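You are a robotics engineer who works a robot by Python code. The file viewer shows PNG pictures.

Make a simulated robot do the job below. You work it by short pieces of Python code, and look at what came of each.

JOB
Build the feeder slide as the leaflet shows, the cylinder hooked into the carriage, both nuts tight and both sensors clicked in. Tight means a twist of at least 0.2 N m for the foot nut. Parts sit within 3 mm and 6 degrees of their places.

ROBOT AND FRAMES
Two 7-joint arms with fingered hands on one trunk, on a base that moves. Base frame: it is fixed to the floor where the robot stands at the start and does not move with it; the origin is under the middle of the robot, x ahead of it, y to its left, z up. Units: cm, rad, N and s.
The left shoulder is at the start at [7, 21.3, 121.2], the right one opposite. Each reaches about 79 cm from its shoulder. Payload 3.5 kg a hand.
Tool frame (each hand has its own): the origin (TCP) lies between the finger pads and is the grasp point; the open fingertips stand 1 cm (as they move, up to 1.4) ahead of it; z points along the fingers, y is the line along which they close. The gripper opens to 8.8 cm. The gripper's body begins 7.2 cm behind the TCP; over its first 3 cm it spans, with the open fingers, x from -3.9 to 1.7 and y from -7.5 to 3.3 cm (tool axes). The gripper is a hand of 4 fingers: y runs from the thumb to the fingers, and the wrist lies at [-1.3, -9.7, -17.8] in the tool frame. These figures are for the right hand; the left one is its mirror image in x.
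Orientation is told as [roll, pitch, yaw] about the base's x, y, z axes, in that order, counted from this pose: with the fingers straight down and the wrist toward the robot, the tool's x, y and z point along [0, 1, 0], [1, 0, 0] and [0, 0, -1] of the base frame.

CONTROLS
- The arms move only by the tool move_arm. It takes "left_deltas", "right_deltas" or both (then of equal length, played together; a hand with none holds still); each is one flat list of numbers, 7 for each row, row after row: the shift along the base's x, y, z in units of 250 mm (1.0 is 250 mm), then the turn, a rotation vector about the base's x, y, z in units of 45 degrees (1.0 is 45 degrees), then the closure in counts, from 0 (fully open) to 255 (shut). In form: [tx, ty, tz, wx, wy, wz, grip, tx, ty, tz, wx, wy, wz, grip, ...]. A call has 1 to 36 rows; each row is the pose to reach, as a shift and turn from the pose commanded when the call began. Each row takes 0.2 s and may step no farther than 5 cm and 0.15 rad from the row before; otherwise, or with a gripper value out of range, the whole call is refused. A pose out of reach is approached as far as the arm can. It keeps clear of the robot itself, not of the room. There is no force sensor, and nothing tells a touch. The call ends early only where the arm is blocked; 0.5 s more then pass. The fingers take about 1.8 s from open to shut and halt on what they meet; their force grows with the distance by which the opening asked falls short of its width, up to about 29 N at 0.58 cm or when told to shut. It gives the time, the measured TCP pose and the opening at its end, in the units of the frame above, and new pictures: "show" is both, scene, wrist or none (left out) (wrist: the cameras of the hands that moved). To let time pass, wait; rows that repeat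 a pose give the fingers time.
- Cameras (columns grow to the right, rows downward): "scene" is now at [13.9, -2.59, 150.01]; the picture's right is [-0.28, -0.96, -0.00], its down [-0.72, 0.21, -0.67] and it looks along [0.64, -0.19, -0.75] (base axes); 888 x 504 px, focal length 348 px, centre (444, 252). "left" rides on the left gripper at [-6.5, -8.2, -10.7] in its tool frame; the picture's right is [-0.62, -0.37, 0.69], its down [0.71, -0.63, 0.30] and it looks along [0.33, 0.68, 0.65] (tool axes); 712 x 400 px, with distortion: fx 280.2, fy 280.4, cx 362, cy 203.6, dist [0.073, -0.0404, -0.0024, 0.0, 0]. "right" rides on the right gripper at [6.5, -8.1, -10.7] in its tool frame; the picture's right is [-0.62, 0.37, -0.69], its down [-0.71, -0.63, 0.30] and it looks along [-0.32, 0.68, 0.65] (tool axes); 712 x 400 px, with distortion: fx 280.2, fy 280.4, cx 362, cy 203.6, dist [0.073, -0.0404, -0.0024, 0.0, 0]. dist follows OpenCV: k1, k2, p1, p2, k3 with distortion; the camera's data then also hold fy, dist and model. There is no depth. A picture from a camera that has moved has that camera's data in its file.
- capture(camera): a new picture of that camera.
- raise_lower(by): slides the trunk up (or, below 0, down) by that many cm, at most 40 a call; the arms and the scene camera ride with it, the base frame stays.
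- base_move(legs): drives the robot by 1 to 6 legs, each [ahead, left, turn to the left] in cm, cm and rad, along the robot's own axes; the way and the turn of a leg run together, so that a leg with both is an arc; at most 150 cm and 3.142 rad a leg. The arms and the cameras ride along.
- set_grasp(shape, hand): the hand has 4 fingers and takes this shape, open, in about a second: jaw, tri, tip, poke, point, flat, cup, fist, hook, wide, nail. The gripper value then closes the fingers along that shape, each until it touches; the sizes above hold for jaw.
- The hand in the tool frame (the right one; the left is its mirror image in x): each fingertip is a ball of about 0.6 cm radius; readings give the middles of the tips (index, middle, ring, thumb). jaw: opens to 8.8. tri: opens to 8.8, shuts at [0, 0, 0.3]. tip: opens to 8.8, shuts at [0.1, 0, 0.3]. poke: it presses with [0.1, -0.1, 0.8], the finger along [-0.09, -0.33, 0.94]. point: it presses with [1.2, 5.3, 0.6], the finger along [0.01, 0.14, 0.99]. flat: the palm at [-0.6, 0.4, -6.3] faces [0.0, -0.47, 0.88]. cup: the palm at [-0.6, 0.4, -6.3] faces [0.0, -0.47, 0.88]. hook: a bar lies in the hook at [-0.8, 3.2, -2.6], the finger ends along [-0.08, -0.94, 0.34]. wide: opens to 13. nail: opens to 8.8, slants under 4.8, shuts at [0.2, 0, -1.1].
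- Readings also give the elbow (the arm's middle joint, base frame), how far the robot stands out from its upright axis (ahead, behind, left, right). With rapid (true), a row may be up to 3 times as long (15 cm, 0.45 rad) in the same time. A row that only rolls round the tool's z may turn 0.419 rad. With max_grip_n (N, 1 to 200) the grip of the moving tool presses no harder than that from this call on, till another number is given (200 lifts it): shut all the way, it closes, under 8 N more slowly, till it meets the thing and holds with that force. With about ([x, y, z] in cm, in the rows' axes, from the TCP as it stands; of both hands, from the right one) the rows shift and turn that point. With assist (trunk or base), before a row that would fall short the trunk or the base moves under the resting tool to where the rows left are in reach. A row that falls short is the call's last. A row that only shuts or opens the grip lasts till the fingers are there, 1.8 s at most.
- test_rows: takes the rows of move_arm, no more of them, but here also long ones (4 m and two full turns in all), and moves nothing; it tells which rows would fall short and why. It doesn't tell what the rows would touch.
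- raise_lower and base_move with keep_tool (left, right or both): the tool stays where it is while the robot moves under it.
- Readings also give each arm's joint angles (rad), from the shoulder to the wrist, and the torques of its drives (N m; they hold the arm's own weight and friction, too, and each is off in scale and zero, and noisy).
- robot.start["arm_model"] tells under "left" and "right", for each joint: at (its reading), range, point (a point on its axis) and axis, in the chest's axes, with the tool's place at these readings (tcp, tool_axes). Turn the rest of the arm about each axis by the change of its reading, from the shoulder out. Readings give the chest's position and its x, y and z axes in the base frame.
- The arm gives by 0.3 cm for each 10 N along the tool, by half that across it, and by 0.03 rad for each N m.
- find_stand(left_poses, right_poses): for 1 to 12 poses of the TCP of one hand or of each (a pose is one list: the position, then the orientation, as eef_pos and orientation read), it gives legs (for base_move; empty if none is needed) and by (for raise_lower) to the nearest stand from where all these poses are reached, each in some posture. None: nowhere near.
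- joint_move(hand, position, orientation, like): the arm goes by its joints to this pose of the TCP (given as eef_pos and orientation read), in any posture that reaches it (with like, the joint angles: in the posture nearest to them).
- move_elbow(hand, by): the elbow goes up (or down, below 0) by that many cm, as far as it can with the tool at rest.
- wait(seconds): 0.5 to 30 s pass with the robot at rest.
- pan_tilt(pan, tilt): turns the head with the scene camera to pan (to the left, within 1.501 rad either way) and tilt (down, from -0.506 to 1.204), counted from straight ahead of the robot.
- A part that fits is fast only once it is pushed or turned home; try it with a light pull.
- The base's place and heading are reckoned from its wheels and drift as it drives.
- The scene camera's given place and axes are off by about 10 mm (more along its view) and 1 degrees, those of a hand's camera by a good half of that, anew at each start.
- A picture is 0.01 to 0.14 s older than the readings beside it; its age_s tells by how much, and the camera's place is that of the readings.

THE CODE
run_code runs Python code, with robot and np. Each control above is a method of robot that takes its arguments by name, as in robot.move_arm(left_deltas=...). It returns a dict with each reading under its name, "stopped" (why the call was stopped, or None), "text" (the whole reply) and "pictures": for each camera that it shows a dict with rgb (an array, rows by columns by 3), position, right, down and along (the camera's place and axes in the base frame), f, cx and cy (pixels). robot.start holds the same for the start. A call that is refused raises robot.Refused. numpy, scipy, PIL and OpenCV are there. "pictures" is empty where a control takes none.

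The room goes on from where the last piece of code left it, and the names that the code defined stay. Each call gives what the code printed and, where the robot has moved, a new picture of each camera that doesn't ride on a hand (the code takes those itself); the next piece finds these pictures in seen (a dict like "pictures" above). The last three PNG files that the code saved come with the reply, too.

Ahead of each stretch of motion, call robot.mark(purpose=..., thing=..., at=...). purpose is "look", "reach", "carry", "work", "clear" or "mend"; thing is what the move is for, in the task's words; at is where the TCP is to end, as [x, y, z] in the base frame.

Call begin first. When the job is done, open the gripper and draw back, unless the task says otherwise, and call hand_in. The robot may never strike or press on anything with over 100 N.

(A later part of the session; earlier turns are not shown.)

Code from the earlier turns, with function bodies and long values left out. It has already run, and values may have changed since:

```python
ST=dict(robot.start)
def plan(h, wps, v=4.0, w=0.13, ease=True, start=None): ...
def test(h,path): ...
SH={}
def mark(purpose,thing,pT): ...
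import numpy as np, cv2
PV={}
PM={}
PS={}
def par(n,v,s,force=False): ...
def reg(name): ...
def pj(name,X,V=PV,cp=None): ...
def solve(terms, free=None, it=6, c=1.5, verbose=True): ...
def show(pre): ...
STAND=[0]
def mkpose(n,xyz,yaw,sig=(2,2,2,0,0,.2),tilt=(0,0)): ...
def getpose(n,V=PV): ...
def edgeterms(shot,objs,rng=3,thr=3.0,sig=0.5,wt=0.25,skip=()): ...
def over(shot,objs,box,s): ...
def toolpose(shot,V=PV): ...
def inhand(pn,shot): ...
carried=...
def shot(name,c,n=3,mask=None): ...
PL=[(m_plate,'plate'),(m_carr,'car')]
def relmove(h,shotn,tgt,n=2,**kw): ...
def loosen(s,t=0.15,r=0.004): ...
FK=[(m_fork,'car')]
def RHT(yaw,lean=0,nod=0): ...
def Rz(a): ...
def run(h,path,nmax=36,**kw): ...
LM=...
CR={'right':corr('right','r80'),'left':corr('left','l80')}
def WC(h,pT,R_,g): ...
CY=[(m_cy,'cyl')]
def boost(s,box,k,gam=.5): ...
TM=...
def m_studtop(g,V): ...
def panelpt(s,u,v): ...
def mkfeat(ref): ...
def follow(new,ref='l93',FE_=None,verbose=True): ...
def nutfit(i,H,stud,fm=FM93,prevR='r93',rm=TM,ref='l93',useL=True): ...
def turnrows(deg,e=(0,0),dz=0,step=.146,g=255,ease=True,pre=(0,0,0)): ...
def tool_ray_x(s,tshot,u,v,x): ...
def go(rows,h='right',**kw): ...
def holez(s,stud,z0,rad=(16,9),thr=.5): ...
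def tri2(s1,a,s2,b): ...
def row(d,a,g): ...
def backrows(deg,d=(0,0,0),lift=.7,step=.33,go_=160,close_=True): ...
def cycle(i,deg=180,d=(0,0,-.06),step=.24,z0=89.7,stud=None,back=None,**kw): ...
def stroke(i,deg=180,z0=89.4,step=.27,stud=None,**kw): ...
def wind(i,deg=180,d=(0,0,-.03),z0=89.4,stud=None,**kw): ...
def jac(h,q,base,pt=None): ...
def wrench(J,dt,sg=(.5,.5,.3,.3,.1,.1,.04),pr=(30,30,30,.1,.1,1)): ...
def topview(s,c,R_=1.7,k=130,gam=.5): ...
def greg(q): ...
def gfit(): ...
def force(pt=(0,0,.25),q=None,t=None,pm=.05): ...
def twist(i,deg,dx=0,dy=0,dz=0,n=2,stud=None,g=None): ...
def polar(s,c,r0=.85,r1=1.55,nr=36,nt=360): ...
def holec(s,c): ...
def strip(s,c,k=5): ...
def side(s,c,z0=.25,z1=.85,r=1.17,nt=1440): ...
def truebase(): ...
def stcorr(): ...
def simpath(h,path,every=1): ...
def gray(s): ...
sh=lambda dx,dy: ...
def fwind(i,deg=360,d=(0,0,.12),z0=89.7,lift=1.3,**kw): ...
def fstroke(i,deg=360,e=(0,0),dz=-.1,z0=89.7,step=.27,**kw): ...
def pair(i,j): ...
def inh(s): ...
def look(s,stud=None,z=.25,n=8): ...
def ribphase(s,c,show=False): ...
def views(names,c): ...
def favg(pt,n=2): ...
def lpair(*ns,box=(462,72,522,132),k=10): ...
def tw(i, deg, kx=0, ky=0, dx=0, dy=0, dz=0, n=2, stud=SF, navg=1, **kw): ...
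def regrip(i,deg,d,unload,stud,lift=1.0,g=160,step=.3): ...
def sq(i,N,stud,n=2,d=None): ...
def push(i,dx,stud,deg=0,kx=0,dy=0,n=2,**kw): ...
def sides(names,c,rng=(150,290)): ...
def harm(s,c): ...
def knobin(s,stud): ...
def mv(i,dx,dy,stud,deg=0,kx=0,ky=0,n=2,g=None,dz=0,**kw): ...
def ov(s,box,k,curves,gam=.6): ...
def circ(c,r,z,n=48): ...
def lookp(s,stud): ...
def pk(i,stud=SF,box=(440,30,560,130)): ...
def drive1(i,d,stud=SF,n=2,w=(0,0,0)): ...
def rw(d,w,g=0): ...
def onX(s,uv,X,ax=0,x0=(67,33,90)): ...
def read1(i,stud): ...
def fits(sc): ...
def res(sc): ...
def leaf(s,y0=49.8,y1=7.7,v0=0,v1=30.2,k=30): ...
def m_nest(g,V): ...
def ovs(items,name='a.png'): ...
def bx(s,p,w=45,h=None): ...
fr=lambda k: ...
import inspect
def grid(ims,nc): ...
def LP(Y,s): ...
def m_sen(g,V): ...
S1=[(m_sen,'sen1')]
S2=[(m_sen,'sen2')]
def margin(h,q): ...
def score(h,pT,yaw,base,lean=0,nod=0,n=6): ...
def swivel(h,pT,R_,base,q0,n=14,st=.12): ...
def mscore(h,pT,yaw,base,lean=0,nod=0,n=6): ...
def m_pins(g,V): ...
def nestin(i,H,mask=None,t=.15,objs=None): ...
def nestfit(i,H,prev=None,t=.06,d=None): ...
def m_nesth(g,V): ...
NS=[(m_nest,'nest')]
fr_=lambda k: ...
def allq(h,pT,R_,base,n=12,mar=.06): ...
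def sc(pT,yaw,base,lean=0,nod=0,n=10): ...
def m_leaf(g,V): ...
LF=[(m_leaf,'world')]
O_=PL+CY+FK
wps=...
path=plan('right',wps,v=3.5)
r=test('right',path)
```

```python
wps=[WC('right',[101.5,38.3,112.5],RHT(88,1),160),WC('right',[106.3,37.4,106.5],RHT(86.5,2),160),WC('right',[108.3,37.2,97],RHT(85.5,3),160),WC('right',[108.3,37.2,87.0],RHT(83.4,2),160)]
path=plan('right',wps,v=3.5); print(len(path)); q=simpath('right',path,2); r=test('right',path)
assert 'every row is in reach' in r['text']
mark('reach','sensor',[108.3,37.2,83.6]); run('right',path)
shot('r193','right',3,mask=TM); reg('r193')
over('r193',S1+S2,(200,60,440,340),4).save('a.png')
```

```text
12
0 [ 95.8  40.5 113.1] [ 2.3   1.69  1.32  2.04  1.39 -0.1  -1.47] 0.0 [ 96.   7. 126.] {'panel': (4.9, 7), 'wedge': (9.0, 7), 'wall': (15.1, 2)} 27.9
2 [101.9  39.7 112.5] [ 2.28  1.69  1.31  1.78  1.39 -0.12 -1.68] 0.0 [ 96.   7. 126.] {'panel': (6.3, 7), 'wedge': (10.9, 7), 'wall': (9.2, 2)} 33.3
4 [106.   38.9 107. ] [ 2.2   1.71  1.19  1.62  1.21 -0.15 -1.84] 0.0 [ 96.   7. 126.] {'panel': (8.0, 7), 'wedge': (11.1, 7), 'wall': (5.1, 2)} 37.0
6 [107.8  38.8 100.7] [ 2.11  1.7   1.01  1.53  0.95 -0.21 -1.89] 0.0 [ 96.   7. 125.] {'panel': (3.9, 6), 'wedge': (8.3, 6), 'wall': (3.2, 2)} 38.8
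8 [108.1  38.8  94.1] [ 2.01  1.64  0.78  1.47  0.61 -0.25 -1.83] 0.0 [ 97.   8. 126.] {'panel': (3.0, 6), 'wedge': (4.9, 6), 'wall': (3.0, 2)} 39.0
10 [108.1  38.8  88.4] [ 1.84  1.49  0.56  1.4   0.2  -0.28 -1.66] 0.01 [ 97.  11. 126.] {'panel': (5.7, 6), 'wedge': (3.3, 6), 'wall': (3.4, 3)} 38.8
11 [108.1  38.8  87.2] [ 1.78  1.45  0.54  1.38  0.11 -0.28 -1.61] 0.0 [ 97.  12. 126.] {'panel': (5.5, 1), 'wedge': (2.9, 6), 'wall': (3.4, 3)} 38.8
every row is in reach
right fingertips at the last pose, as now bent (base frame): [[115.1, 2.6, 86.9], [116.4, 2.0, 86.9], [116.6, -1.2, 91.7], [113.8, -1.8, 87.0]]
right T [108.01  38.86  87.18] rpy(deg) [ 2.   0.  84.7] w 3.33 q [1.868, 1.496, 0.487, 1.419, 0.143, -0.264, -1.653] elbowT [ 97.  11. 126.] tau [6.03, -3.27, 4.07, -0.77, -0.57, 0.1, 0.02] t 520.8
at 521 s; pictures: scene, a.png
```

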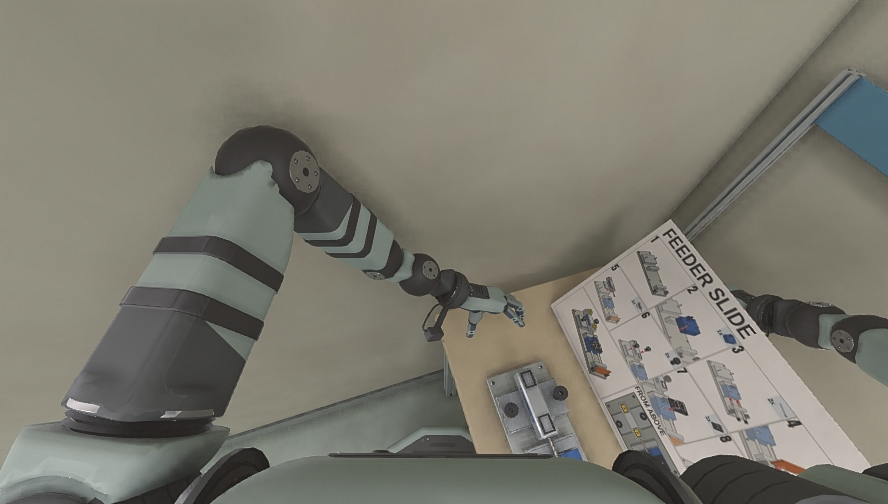

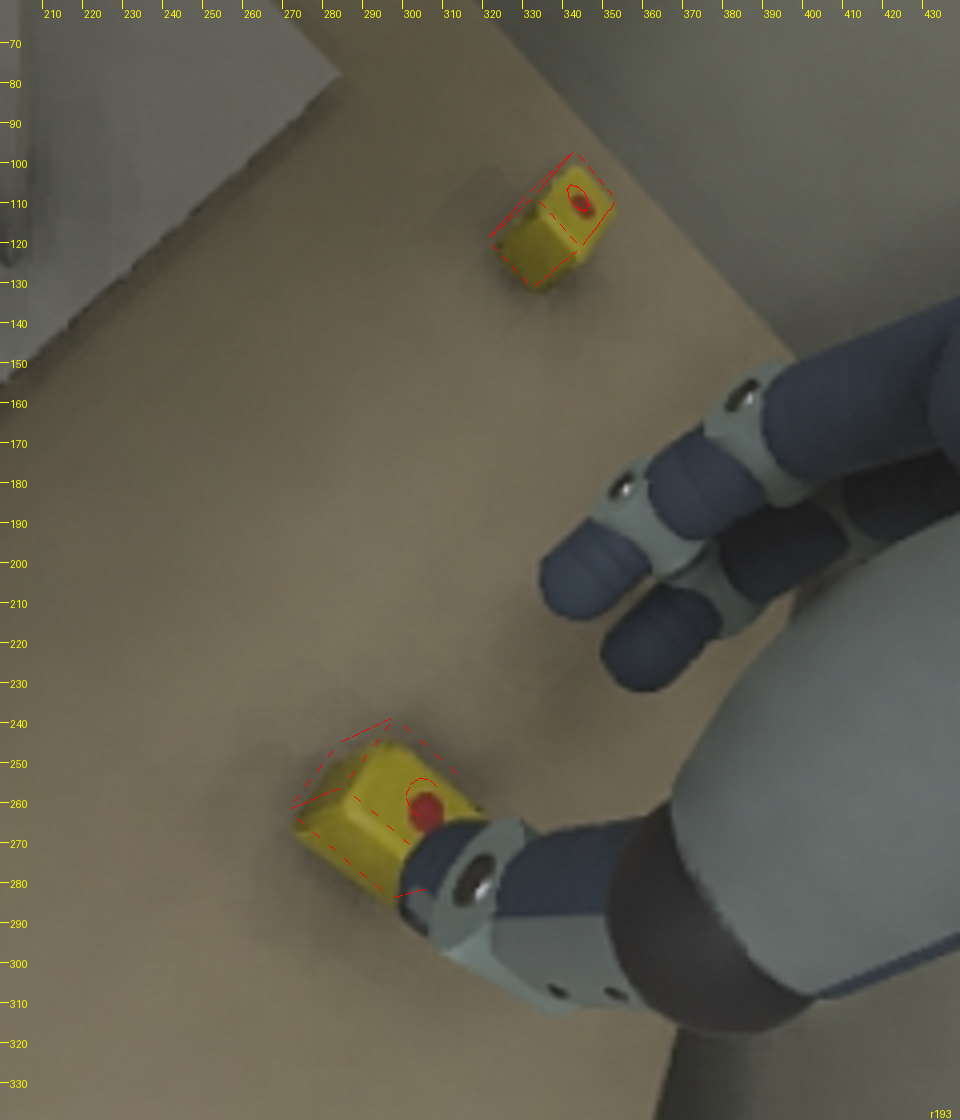

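```python
M160=[[(297,290),(298,274),(308,264),(328,261),(345,263),(358,260),(366,250),(366,230),(712,100),(712,400),(400,322),(362,314),(338,316),(315,305),(300,296)],[(332,200),(350,175),(375,158),(400,140),(712,100),(440,200),(366,236),(348,228),(345,216)]]
SH['r193']['mask']=M160; loosen('r193',.25,.004); PS['r193.t2']=.08
fr_=lambda k:k.startswith('r193.'); PV['r193.t0']=-.15; PV['r193.t1']=.22
for rg in (4,3,2,1.5): solve(edgeterms('r193',S1+S2,rg),free=fr_,it=2,verbose=False)
for rg in (2,1.5,1.2):
    T_=edgeterms('r121',S1+S2,rg)+edgeterms('r122',S1+S2,rg)+edgeterms('r123',S2,rg)+edgeterms('r193',S1+S2,rg)
    solve(T_,free=lambda k:k.startswith(('Q.','sen1.','sen2.','r193.')),it=3,verbose=False)
show('Q.');show('sen1');show('sen2'); show('r193')
b1=bx('r193',getpose('sen1')[1]+[0,0,1],32); b2=bx('r193',getpose('sen2')[1]+[0,0,1],22)
grid([over('r193',S1,b1,12),boost('r193',b1,12,.8),over('r193',S2,b2,16),boost('r193',b2,16,.8)],2).save('a.png'); print(inhand('sen1','r193'))
```

```text
Q.hw=0.65(0.01) Q.hl=1.07(0.02) Q.h=1.66(0.03) Q.dr=0.27(0.02)
sen1.x=108.28(0.02) sen1.y=37.19(0.03) sen1.z=82.08(0.02) sen1.rx=-0.0000(0.0001) sen1.ry=0.0000(0.0001) sen1.a=1.4607(0.0218)
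sen2.x=105.35(0.01) sen2.y=50.20(0.06) sen2.z=82.08(0.02) sen2.rx=-0.0000(0.0001) sen2.ry=-0.0000(0.0001) sen2.a=-0.0664(0.0137)
r193.t0=-0.13(0.03) r193.r0=-0.0001(0.0032) r193.t1=0.16(0.05) r193.r1=0.0009(0.0039) r193.t2=0.03(0.06) r193.r2=0.0026(0.0024)
(array([[-0.00246192,  0.99938809,  0.03489103],
       [ 0.99999665,  0.00243244,  0.00088718],
       [ 0.00080177,  0.03489309, -0.99939073]]), array([-0.47282779, -0.33701372,  4.91708466]))
at 521 s; pictures: a.png
```

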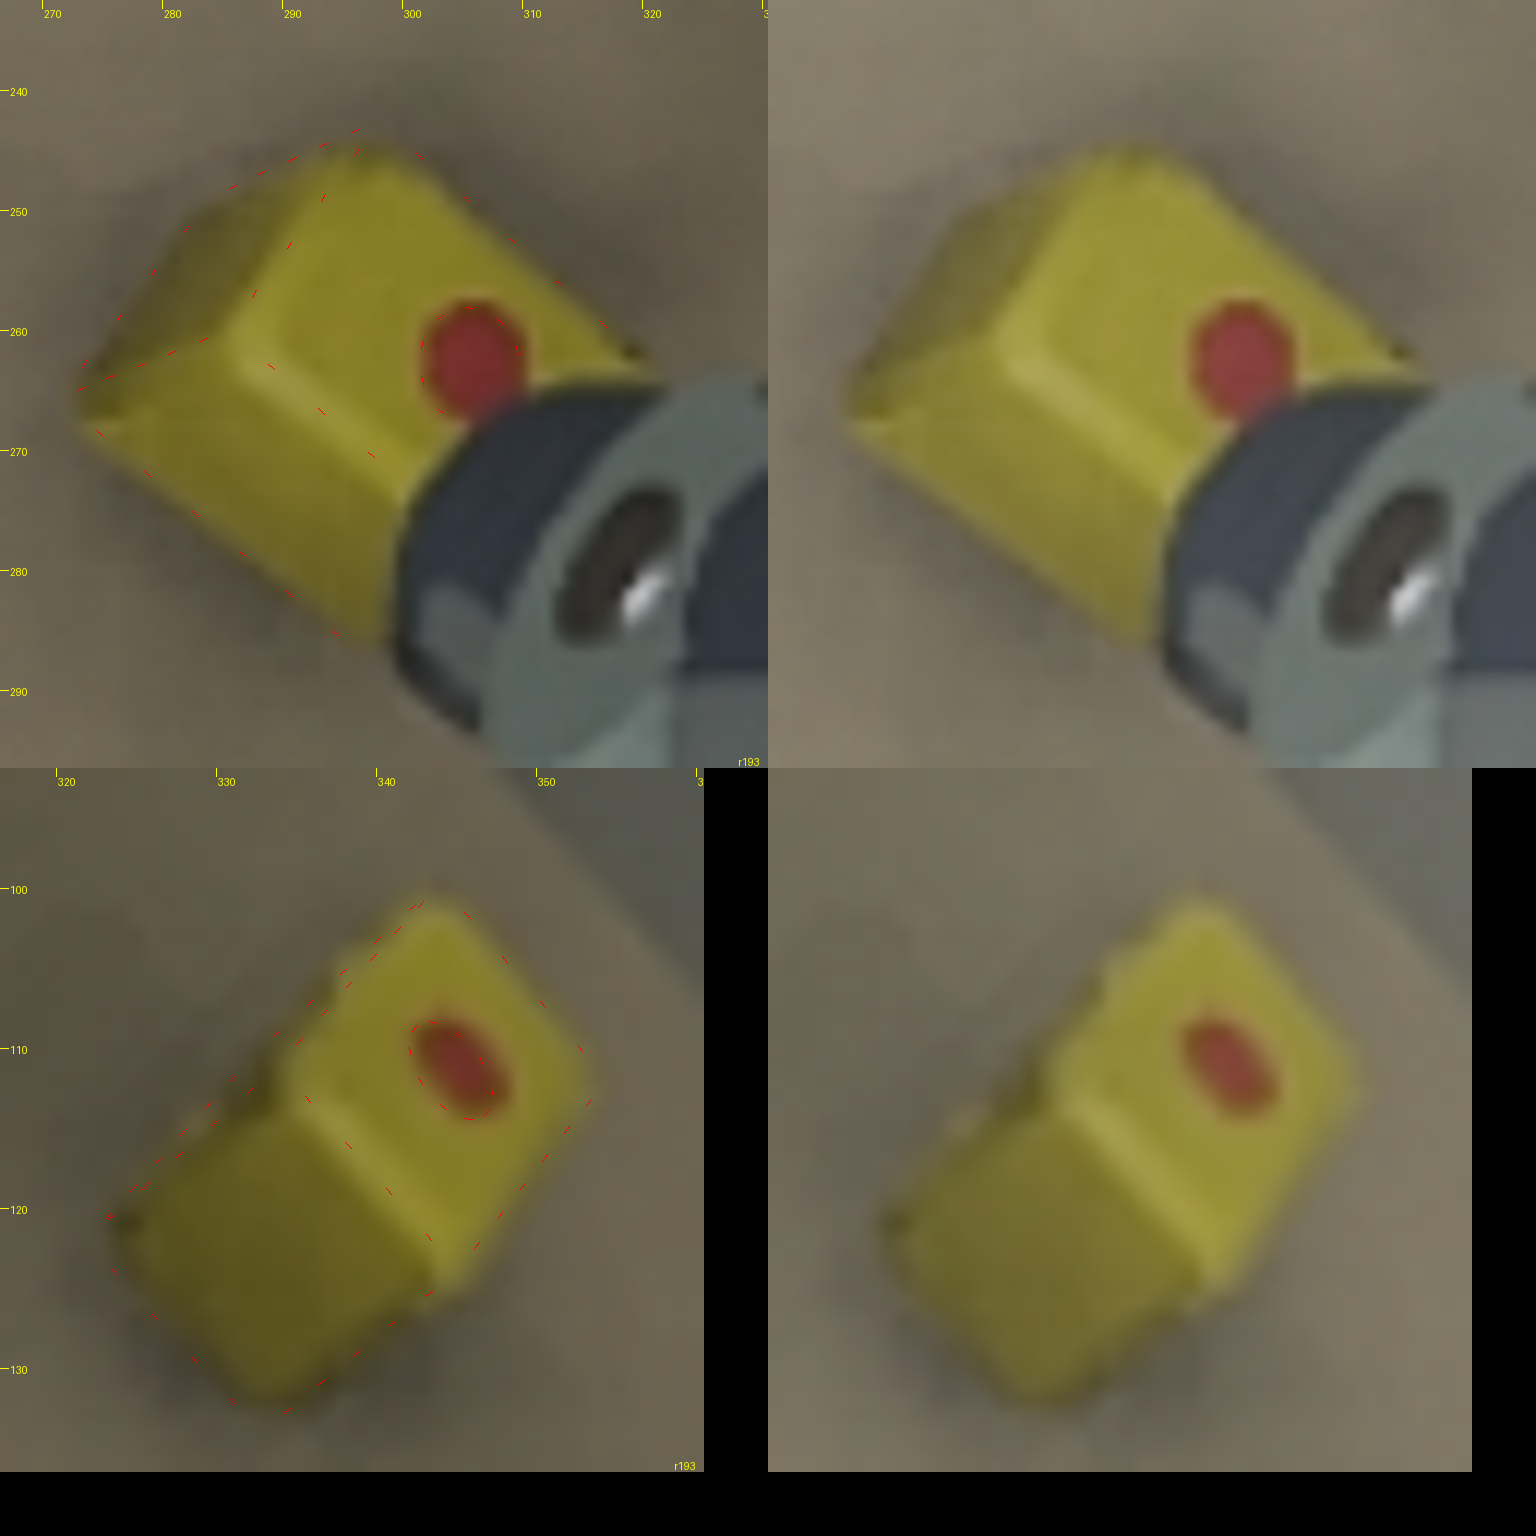

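```python
from scipy.spatial import ConvexHull
from scipy.ndimage import map_coordinates
par('Q.c',.12,.03,True); par('Q.hw',.69,.08,True); par('Q.hl',1.1,.08,True); par('Q.h',1.72,.15,True)
_sg=np.array([[a,b,c] for a in(-1,1) for b in(-1,1) for c in(-1,1)],float)
def senverts(V):
    h=np.array([V['Q.hw'],V['Q.hl'],V['Q.h']/2]); c=V['Q.c']; out=[]
    for k in range(3):
        e=h-c; e[k]=h[k]; out.append(_sg*e)
    return np.vstack(out)+[0,0,h[2]]
def inmask(s,uv,extra=None):
    from matplotlib.path import Path
def maskimg(s,extra=[]):
    Hh,Ww=SH[s]['rgb'].shape[:2]; m=np.zeros((Hh,Ww),np.uint8)
    for p in (SH[s].get('mask') or [])+extra: cv2.fillPoly(m,[np.array(p,np.int32)],1)
    return m
def senterms(s,n,rng=3,extra=[],zmin=None,dbg=None,dot=True,sig=.3):
    a=SH[s]['rgb'].astype(float); Y_=np.minimum(a[...,0],a[...,1]*1.25)-a[...,2]; M_=maskimg(s,extra)
    R_,t_=getpose(n); Vv=senverts(PV); uv=pj(s,Vv@R_.T+t_); hv=ConvexHull(uv).vertices; T=[]; cen=uv.mean(0)
    for i,j in zip(hv,np.roll(hv,-1)):
        L=np.linalg.norm(uv[j]-uv[i])
        if L<5: continue
        d=(uv[j]-uv[i])/L; nr=np.array([d[1],-d[0]]); nr*=np.sign(nr@(uv[i]-cen))
        for f in np.arange(1.5,L-1.4,2.)/L:
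            if zmin is not None and (Vv[i]+(Vv[j]-Vv[i])*f)[2]<zmin: continue
            p=uv[i]+(uv[j]-uv[i])*f; ts=np.arange(-rng-2.5,rng+2.51,.25); P_=p+ts[:,None]*nr
            if P_.min()<1 or P_[:,0].max()>M_.shape[1]-2 or P_[:,1].max()>M_.shape[0]-2: continue
            if M_[P_[:,1].round().astype(int),P_[:,0].round().astype(int)][np.abs(ts)<2.6].any(): continue
            pr=map_coordinates(Y_,[P_[:,1],P_[:,0]],order=1); g=pr[:-8]-pr[8:]; tc=ts[4:-4]; g[np.abs(tc)>rng]=-9; k=g.argmax()
            if g[k]<10: continue
            lo,hi=max(k+4-10,0),min(k+4+10,len(ts)-1); mid=(pr[lo]+pr[hi])/2; seg=pr[lo:hi+1]; w=np.where((seg[:-1]>=mid)&(seg[1:]<mid))[0]
            if not len(w): continue
            w=w[np.abs(w+lo-k-4).argmin()]; te=ts[lo+w]+.25*(seg[w]-mid)/(seg[w]-seg[w+1]); e=p+te*nr
            if dbg is not None: dbg.append(e)
            T.append((i,j,f,e,nr))
    terms=[]
    if T:
        I=np.array([t[0] for t in T]); J=np.array([t[1] for t in T]); F=np.array([t[2] for t in T])[:,None]; E=np.array([t[3] for t in T]); N=np.array([t[4] for t in T])
        def fn(V):
            R_,t_=getpose(n,V); Vv=senverts(V); r=((pj(s,(Vv[I]*(1-F)+Vv[J]*F)@R_.T+t_,V)-E)*N).sum(1)/sig
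            return np.sign(r)*np.sqrt(2*(np.sqrt(1+r*r)-1))
        terms+=[(lambda V,k=k:fn(V)[k::max(1,len(T)//2)]) for k in range(max(1,len(T)//2))] if False else [fn]
    return terms
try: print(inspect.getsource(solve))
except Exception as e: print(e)
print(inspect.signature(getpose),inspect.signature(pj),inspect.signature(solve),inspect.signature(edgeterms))
T_=edgeterms('r193',S1,2); print(len(T_),T_[0](PV).shape if callable(T_[0]) else T_[0])
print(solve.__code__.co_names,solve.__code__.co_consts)
```

```text
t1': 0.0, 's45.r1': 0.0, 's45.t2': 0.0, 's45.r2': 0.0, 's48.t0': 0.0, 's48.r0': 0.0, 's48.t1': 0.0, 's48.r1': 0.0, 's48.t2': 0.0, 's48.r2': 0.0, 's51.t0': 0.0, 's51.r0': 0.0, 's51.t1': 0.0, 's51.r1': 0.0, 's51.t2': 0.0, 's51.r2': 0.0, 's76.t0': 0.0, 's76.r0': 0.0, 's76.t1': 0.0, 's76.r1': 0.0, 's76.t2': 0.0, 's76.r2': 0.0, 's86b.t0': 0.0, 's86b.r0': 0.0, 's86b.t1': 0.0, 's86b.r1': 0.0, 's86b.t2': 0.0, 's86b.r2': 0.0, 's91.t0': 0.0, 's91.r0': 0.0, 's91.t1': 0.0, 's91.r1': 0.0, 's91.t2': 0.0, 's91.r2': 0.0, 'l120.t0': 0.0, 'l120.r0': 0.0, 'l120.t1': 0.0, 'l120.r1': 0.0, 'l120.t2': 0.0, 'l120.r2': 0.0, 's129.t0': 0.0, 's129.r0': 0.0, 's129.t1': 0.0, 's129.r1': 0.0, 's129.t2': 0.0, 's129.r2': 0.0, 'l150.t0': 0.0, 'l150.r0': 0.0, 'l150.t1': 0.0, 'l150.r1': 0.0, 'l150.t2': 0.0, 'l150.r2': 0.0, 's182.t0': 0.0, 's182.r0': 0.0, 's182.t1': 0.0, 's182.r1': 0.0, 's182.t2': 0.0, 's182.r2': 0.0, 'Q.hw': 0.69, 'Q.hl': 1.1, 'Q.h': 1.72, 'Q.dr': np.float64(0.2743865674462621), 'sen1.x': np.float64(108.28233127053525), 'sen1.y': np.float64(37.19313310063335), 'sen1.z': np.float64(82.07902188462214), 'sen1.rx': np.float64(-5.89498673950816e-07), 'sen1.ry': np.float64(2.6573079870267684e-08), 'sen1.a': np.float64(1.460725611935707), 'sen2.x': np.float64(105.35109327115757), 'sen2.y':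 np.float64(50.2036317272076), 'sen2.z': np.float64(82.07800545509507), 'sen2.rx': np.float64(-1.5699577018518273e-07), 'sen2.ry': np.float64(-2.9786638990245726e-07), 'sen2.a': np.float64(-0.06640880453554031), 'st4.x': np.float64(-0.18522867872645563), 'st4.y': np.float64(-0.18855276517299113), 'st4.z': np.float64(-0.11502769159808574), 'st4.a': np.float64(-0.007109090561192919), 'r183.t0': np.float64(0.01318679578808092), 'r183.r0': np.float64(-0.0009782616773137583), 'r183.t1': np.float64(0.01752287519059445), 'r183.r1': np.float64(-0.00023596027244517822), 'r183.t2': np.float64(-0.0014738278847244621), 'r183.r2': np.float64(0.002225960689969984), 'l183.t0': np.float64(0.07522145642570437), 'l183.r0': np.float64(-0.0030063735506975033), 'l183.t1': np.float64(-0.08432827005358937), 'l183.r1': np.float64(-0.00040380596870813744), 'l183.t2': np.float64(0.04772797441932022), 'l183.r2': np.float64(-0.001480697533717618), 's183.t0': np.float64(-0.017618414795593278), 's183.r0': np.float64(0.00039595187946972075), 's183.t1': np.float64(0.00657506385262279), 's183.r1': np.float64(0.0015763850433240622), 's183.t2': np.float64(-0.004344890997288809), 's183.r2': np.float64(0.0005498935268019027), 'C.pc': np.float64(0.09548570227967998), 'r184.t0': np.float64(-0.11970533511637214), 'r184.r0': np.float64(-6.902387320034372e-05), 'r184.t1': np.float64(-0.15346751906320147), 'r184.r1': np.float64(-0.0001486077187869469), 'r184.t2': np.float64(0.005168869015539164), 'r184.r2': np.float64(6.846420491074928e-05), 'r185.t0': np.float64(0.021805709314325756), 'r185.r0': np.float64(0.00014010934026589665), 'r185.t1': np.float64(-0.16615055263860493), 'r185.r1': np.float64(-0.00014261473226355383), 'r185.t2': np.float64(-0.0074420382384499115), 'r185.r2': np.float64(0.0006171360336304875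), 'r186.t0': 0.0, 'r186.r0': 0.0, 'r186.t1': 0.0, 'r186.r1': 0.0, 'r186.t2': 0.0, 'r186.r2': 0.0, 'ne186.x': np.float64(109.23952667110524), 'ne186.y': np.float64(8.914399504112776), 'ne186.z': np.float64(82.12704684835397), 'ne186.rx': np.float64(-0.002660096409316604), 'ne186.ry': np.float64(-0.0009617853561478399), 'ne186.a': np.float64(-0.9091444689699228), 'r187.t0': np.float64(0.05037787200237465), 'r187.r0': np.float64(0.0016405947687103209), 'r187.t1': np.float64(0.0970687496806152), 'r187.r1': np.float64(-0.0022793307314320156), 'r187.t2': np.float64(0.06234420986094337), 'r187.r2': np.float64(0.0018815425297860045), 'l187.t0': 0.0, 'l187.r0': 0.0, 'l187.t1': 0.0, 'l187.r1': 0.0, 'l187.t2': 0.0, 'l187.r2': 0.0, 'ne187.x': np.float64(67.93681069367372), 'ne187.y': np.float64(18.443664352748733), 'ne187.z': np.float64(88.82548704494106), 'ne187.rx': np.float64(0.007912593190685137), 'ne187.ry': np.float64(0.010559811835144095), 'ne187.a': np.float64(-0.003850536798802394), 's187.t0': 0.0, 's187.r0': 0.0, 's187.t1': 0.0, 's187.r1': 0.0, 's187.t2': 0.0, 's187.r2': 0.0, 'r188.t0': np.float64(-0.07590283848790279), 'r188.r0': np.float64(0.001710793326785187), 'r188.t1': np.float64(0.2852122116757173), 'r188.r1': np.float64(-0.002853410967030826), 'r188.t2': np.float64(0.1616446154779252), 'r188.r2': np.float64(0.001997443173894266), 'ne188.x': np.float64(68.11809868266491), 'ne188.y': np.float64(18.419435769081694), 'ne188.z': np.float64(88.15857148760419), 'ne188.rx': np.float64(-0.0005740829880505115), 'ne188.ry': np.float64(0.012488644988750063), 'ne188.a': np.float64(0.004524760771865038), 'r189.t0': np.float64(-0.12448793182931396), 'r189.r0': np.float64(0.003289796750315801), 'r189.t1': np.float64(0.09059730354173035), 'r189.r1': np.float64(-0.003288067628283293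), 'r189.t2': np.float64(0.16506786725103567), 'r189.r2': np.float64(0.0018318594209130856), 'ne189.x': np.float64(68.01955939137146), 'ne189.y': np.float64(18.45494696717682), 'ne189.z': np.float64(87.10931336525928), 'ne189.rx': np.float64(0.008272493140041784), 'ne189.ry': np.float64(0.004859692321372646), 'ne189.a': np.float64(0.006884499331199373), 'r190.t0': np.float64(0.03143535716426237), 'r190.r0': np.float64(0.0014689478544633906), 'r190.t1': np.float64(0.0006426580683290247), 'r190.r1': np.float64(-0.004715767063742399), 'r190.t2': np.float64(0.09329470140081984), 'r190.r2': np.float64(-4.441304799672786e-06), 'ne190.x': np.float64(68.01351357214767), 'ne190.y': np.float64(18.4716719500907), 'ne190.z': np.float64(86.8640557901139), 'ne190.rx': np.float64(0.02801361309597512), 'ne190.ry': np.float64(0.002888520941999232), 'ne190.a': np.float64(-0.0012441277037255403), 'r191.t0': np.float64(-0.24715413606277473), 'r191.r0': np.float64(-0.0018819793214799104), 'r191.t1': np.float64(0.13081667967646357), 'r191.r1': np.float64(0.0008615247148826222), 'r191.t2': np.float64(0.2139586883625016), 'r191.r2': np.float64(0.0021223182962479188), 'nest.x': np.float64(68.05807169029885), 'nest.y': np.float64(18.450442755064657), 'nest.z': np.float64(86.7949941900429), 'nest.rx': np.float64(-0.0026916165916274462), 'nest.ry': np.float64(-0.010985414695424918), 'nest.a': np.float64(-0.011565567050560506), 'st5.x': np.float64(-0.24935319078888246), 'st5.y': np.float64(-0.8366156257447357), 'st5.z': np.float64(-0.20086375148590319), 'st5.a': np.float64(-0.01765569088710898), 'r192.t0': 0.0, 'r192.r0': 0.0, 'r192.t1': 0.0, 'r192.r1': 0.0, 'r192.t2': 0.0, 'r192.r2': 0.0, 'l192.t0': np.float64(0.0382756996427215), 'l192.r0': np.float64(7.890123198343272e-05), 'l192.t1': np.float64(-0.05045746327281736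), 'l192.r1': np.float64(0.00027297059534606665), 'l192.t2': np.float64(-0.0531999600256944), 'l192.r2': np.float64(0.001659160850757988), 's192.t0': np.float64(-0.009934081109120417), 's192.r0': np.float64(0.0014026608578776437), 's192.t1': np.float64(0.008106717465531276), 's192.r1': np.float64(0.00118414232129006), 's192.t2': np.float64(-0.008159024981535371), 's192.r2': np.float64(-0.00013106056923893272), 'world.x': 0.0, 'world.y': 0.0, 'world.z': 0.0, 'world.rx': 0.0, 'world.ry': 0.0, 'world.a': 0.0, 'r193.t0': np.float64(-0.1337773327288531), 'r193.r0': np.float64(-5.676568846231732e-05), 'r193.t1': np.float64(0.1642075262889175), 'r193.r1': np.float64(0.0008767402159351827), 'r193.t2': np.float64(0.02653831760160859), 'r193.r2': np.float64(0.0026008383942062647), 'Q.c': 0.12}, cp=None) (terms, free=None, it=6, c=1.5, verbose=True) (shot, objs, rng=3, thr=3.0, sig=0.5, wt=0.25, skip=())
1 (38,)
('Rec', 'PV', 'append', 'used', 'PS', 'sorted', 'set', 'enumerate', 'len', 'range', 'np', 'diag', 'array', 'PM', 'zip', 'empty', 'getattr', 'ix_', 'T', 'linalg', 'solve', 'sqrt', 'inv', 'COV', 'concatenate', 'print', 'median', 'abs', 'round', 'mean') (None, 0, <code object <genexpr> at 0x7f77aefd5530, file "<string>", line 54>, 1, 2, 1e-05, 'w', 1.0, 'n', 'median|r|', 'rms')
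at 521 s; pictures: none, as the robot has not moved
```

```python
def senterms(s,n,rng=3,extra=[],zmin=None,dbg=None,dot=True,sig=.3,thr=10):
    a=SH[s]['rgb'].astype(float); Y_=np.minimum(a[...,0],a[...,1]*1.25)-a[...,2]; M_=maskimg(s,extra)
    R_,t_=getpose(n); Vv=senverts(PV); uv=pj(s,Vv@R_.T+t_); hv=ConvexHull(uv).vertices; T=[]; cen=uv.mean(0)
    def find(img,p,nr,rng,thr,half=10):
        ts=np.arange(-rng-2.5,rng+2.51,.25); P_=p+ts[:,None]*nr
        if P_.min()<1 or P_[:,0].max()>M_.shape[1]-2 or P_[:,1].max()>M_.shape[0]-2: return
        if M_[P_[:,1].round().astype(int),P_[:,0].round().astype(int)][np.abs(ts)<2.1].any(): return
        pr=map_coordinates(img,[P_[:,1],P_[:,0]],order=1); g=pr[:-8]-pr[8:]; tc=ts[4:-4]; g[np.abs(tc)>rng]=-9; k=g.argmax()
        if g[k]<thr: return
        lo,hi=max(k+4-half,0),min(k+4+half,len(ts)-1); mid=(pr[lo]+pr[hi])/2; seg=pr[lo:hi+1]; w=np.where((seg[:-1]>=mid)&(seg[1:]<mid))[0]
        if not len(w): return
        w=w[np.abs(w+lo-k-4).argmin()]; return p+(ts[lo+w]+.25*(seg[w]-mid)/(seg[w]-seg[w+1]))*nr
    for i,j in zip(hv,np.roll(hv,-1)):
        L=np.linalg.norm(uv[j]-uv[i])
        if L<5: continue
        d=(uv[j]-uv[i])/L; nr=np.array([d[1],-d[0]]); nr*=np.sign(nr@(uv[i]-cen))
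        for f in np.arange(1.5,L-1.4,2.)/L:
            if zmin is not None and (Vv[i]+(Vv[j]-Vv[i])*f)[2]<zmin: continue
            e=find(Y_,uv[i]+(uv[j]-uv[i])*f,nr,rng,thr,8)
            if e is not None: T.append((i,j,f,e,nr))
    terms=[]
    if T:
        I=np.array([t[0] for t in T]); J=np.array([t[1] for t in T]); F=np.array([t[2] for t in T])[:,None]; E=np.array([t[3] for t in T]); N=np.array([t[4] for t in T])
        def fn(V):
            R_,t_=getpose(n,V); Vv=senverts(V); return ((pj(s,(Vv[I]*(1-F)+Vv[J]*F)@R_.T+t_,V)-E)*N).sum(1)/sig
        fn.w=.4; terms.append(fn)
        if dbg is not None: dbg+=list(E)
    if dot:
        an=np.arange(12)*np.pi/6; C_=np.c_[np.cos(an),np.sin(an),0*an]; dp=lambda V:C_*V['Q.dr']+[0,0,V['Q.h']+V['Q.dh']]
        u=pj(s,dp(PV)@R_.T+t_); D=[]; Rd=a[...,0]-a[...,1]
        for k in range(12):
            d=u[(k+1)%12]-u[k-1]; d/=np.linalg.norm(d); nr=np.array([d[1],-d[0]]); nr*=np.sign(nr@(u[k]-u.mean(0)))
            e=find(Rd,u[k],nr,min(rng,2),12,6)
            if e is not None: D.append((k,e,nr))
        if len(D)>3:
            K_=np.array([t[0] for t in D]); E2=np.array([t[1] for t in D]); N2=np.array([t[2] for t in D])
            def fd(V):
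                R_,t_=getpose(n,V); return ((pj(s,dp(V)[K_]@R_.T+t_,V)-E2)*N2).sum(1)/sig
            fd.w=.4; terms.append(fd)
            if dbg is not None: dbg+=list(E2)
    return terms
par('Q.dh',.03,.03,True)
from PIL import ImageDraw
def senov(s,n,w=32,k=12,objs=[],pts=None,c=None):
    R_,t_=getpose(n); b=bx(s,(t_+R_[:,2]*.8) if c is None else c,w); im=over(s,objs,b,k); d=ImageDraw.Draw(im); uv=pj(s,senverts(PV)@R_.T+t_); hv=ConvexHull(uv).vertices
    f=lambda u:((u[0]-b[0]+.5)*k,(u[1]-b[1]+.5)*k); d.line([f(uv[i]) for i in list(hv)+[hv[0]]],fill=(0,255,255))
    an=np.arange(25)*np.pi/12; d.line([f(u) for u in pj(s,(np.c_[np.cos(an),np.sin(an),0*an]*PV['Q.dr']+[0,0,PV['Q.h']+PV['Q.dh']])@R_.T+t_)],fill=(0,255,255))
    for p in pts or []: x,y=f(p); d.ellipse([x-2,y-2,x+2,y+2],fill=(255,0,255))
    return im
SH['r122']['mask']=[[(335,196),(350,183),(365,215),(345,213),(336,206)]]
PR=[('r121','sen1'),('r122','sen1'),('r193','sen1'),('r121','sen2'),('r122','sen2'),('r123','sen2'),('r193','sen2')]
for rg in (2,1.5,1.5):
    T_=sum([senterms(s,n,rg) for s,n in PR],[]); solve(T_,free=lambda k:k.startswith(('Q.','sen1.','sen2.','r193.','r122.','r123.')),it=3,verbose=rg==1.5)
show('Q.');show('sen1');show('sen2'); show('r193')
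ims=[]
for s,n in PR[:3]+PR[-1:]: D=[]; senterms(s,n,1.5,dbg=D); ims.append(senov(s,n,30,12,pts=D))
grid(ims,2).save('a.png'); print(inhand('sen1','r193'))
```

```text
n 282 median|r| 0.52 rms 1.11
n 282 median|r| 0.5 rms 1.12
Q.hw=0.66(0.01) Q.hl=1.05(0.01) Q.h=1.71(0.03) Q.dr=0.28(0.01) Q.c=0.10(0.02) Q.dh=0.04(0.02)
sen1.x=108.28(0.01) sen1.y=37.20(0.02) sen1.z=82.08(0.02) sen1.rx=-0.0000(0.0001) sen1.ry=0.0000(0.0001) sen1.a=1.5208(0.0104)
sen2.x=105.35(0.01) sen2.y=50.29(0.03) sen2.z=82.08(0.02) sen2.rx=0.0000(0.0001) sen2.ry=-0.0000(0.0001) sen2.a=-0.0518(0.0099)
r193.t0=-0.13(0.03) r193.r0=0.0029(0.0026) r193.t1=0.19(0.02) r193.r1=0.0008(0.0037) r193.t2=0.03(0.05) r193.r2=0.0045(0.0018)
(array([[ 0.05547555,  0.99784284,  0.03510166],
       [ 0.99844342, -0.05564323,  0.00381755],
       [ 0.00576248,  0.03483524, -0.99937646]]), array([-0.463927  , -0.36951985,  4.91447292]))
at 521 s; pictures: a.png
```

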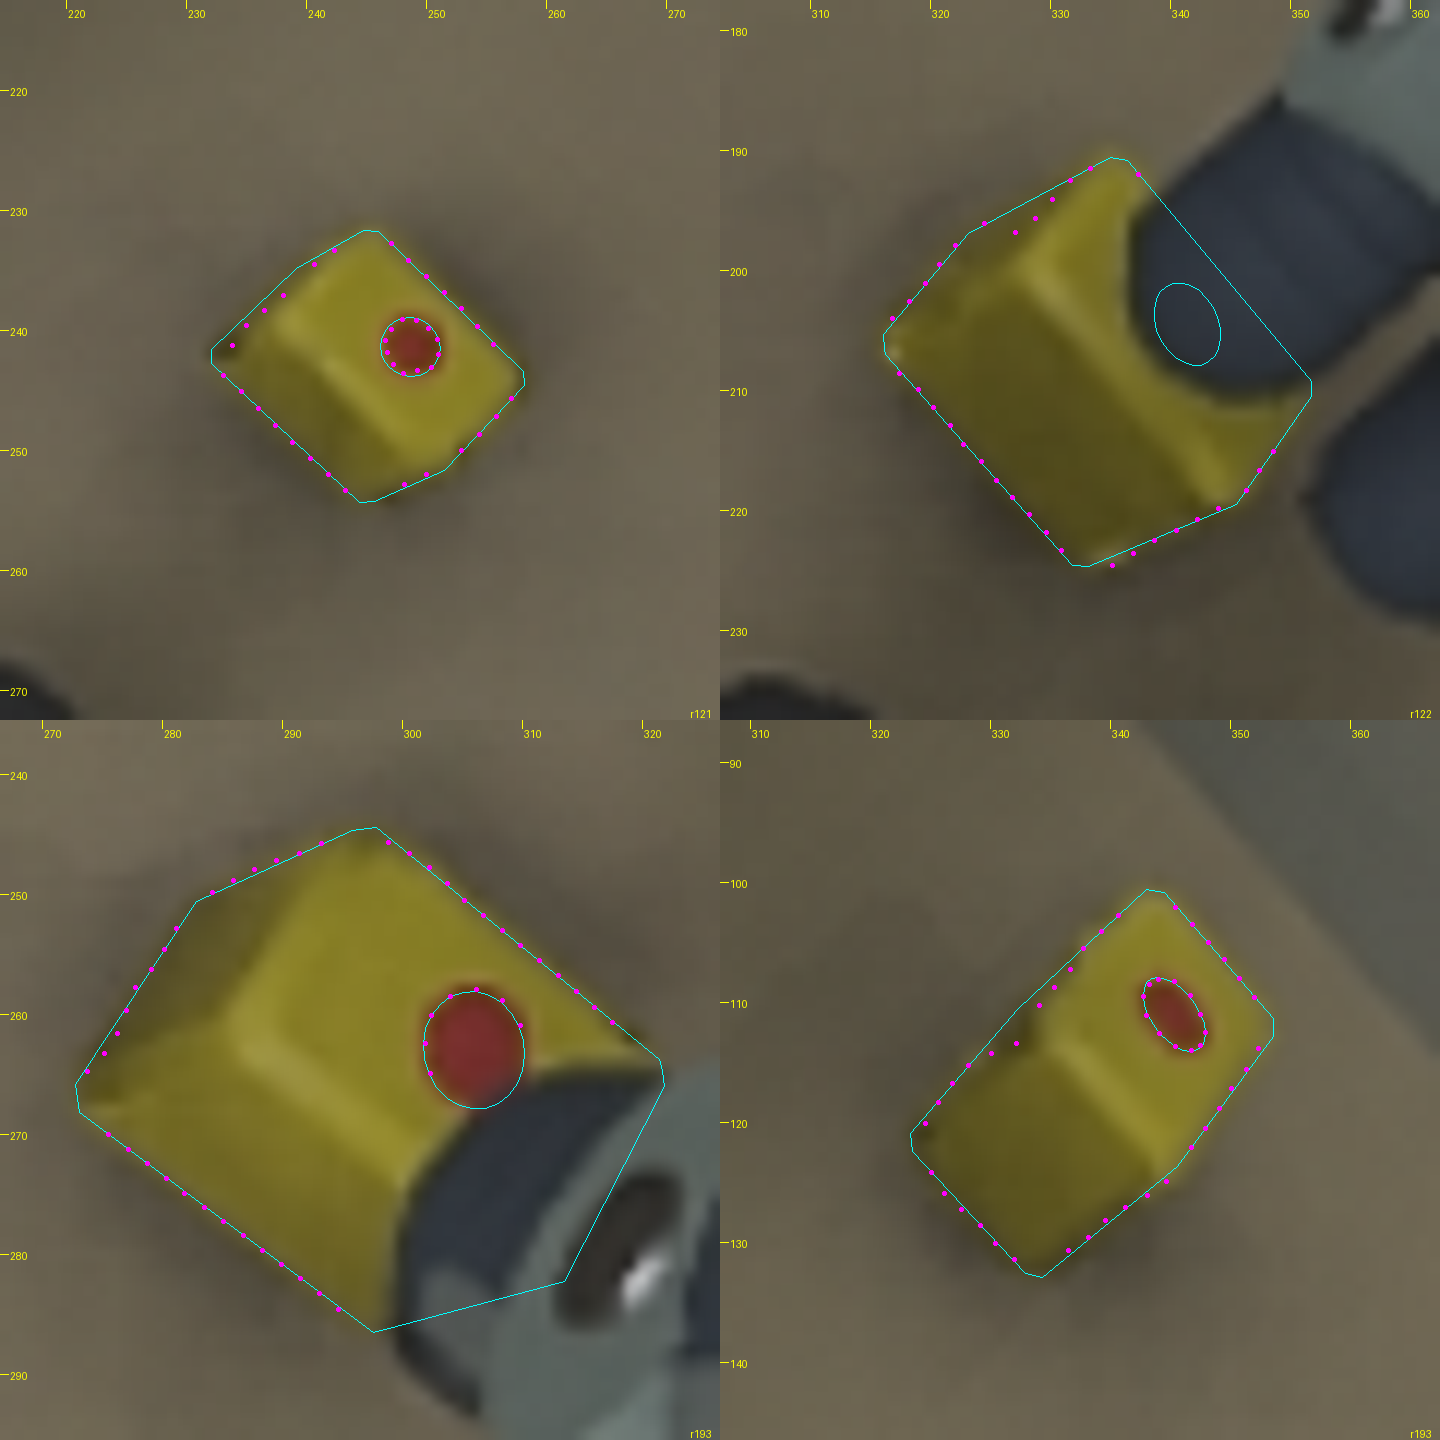

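```python
Rs,ts=getpose('sen1'); tg=(ts+[0,0,1.53],RHT(np.degrees(PV['sen1.a']),1,-1))
mark('reach','sensor',tg[0]); relmove('right','r193',tg,n=4,g=165)
def sentable(i,n,prev,mask,others=[]):
    r_=f'r{i}'
    if r_ not in SH: shot(r_,'right',3,mask=mask)
    loosen(r_,.2,.003); PS[r_+'.t2']=.06
    for k in range(3): PV[f'{r_}.t{k}']=PM[f'{r_}.t{k}']=PV[f'{prev}.t{k}']; PV[f'{r_}.r{k}']=PM[f'{r_}.r{k}']=PV[f'{prev}.r{k}']
    for rg in (5,3,2,1.5): solve(sum([senterms(r_,m,rg) for m in [n]+others],[]),free=lambda k:k.startswith(r_+'.'),it=2,verbose=False)
    H=inhand(n,r_); print('in hand',H[1].round(2)); Rt,ot=toolpose(r_); Rn,tn=getpose(n)
    print('tips in sensor frame',[(Rn.T@(ot+Rt@np.array(t)-tn)).round(2).tolist() for t in SH[r_]['tips']]); return H
H194=sentable(194,'sen1','r193',M160,['sen2']); show('r194')
D=[]; senterms('r194','sen1',1.5,dbg=D); senov('r194','sen1',60,8,pts=D).save('a.png')
```

```text
right T [108.28  38.2   83.86] rpy(deg) [ 1.  -0.7 87.4] w 3.15 q [1.614, 1.367, 0.468, 1.306, -0.157, -0.298, -1.539] elbowT [ 97.  15. 125.] tau [6.62, -0.36, 2.94, -1.79, -0.58, 0.09, 0.01] t 522.1
in hand [-0.03 -0.02  1.59]
tips in sensor frame [[2.14, 0.7, 1.35], [2.05, -0.7, 1.31], [-0.69, -2.15, 6.1], [-2.25, 0.01, 1.45]]
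r194.t0=-0.16(0.01) r194.r0=0.0038(0.0015) r194.t1=0.56(0.02) r194.r1=0.0006(0.0028) r194.t2=0.01(0.03) r194.r2=0.0064(0.0010)
at 522 s; pictures: scene, a.png
```

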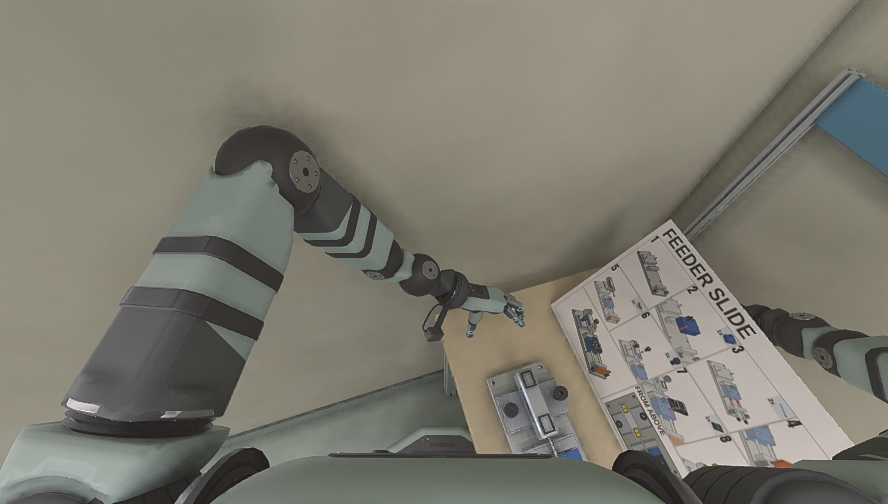

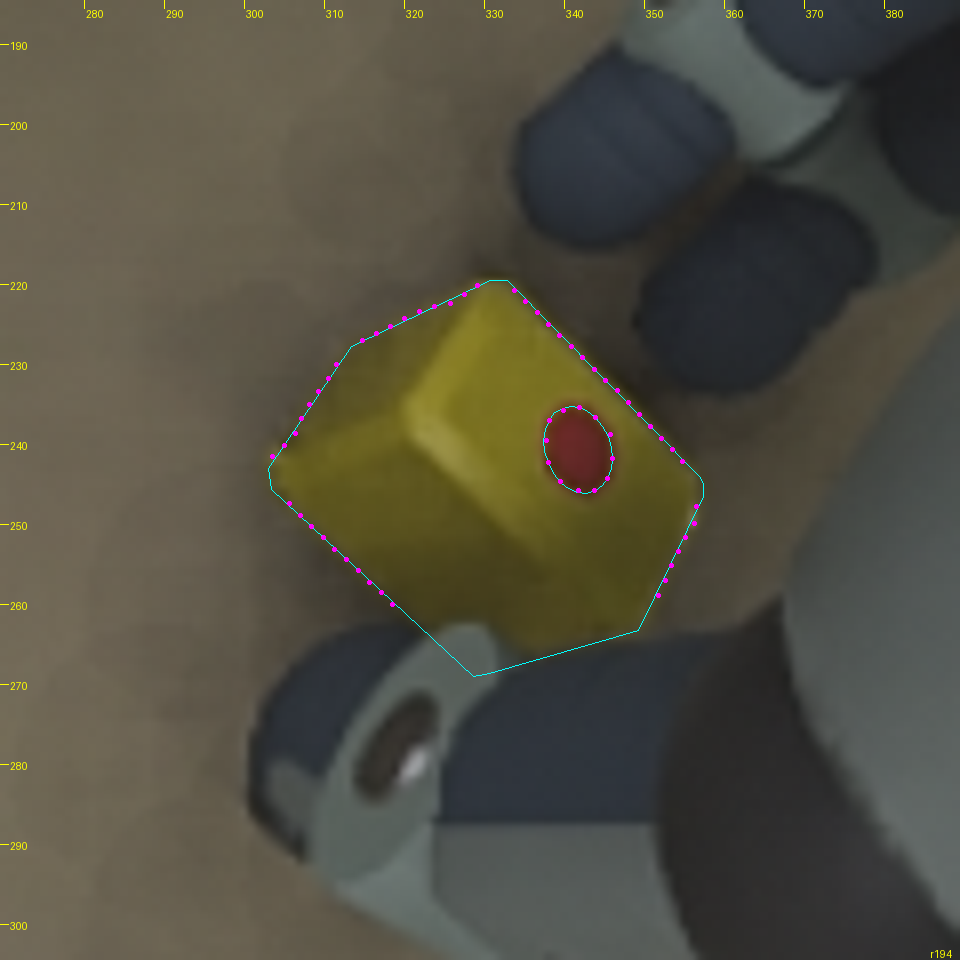

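```python
d=np.array([0,0,-.12])
go(row(d,0,185)+row(d,0,255)*4,max_grip_n=12); print(ST['right_fingertips'])
shot('r195','right',3,mask=[]); reg('r195'); carried('se195',(H194[0],H194[1]-[0,0,.1]),'r195',(.15,.15,.15,.05,.05,.05))
senov('r195','se195',60,8).save('a.png')
```

```text
right T [108.24  38.38  83.63] rpy(deg) [ 1.  -0.7 87.9] w 1.07 q [1.599, 1.358, 0.469, 1.293, -0.171, -0.309, -1.536] elbowT [ 97.  15. 125.] tau [6.48, -0.73, 2.87, -2.21, -0.68, 0.04, 0.07] t 524.4
[[0.68, 1.05, 0.26], [-0.83, 0.97, 0.35], [-2.11, -0.64, -5.23], [-0.04, -1.19, 0.22]]
at 524 s; pictures: scene, a.png
```

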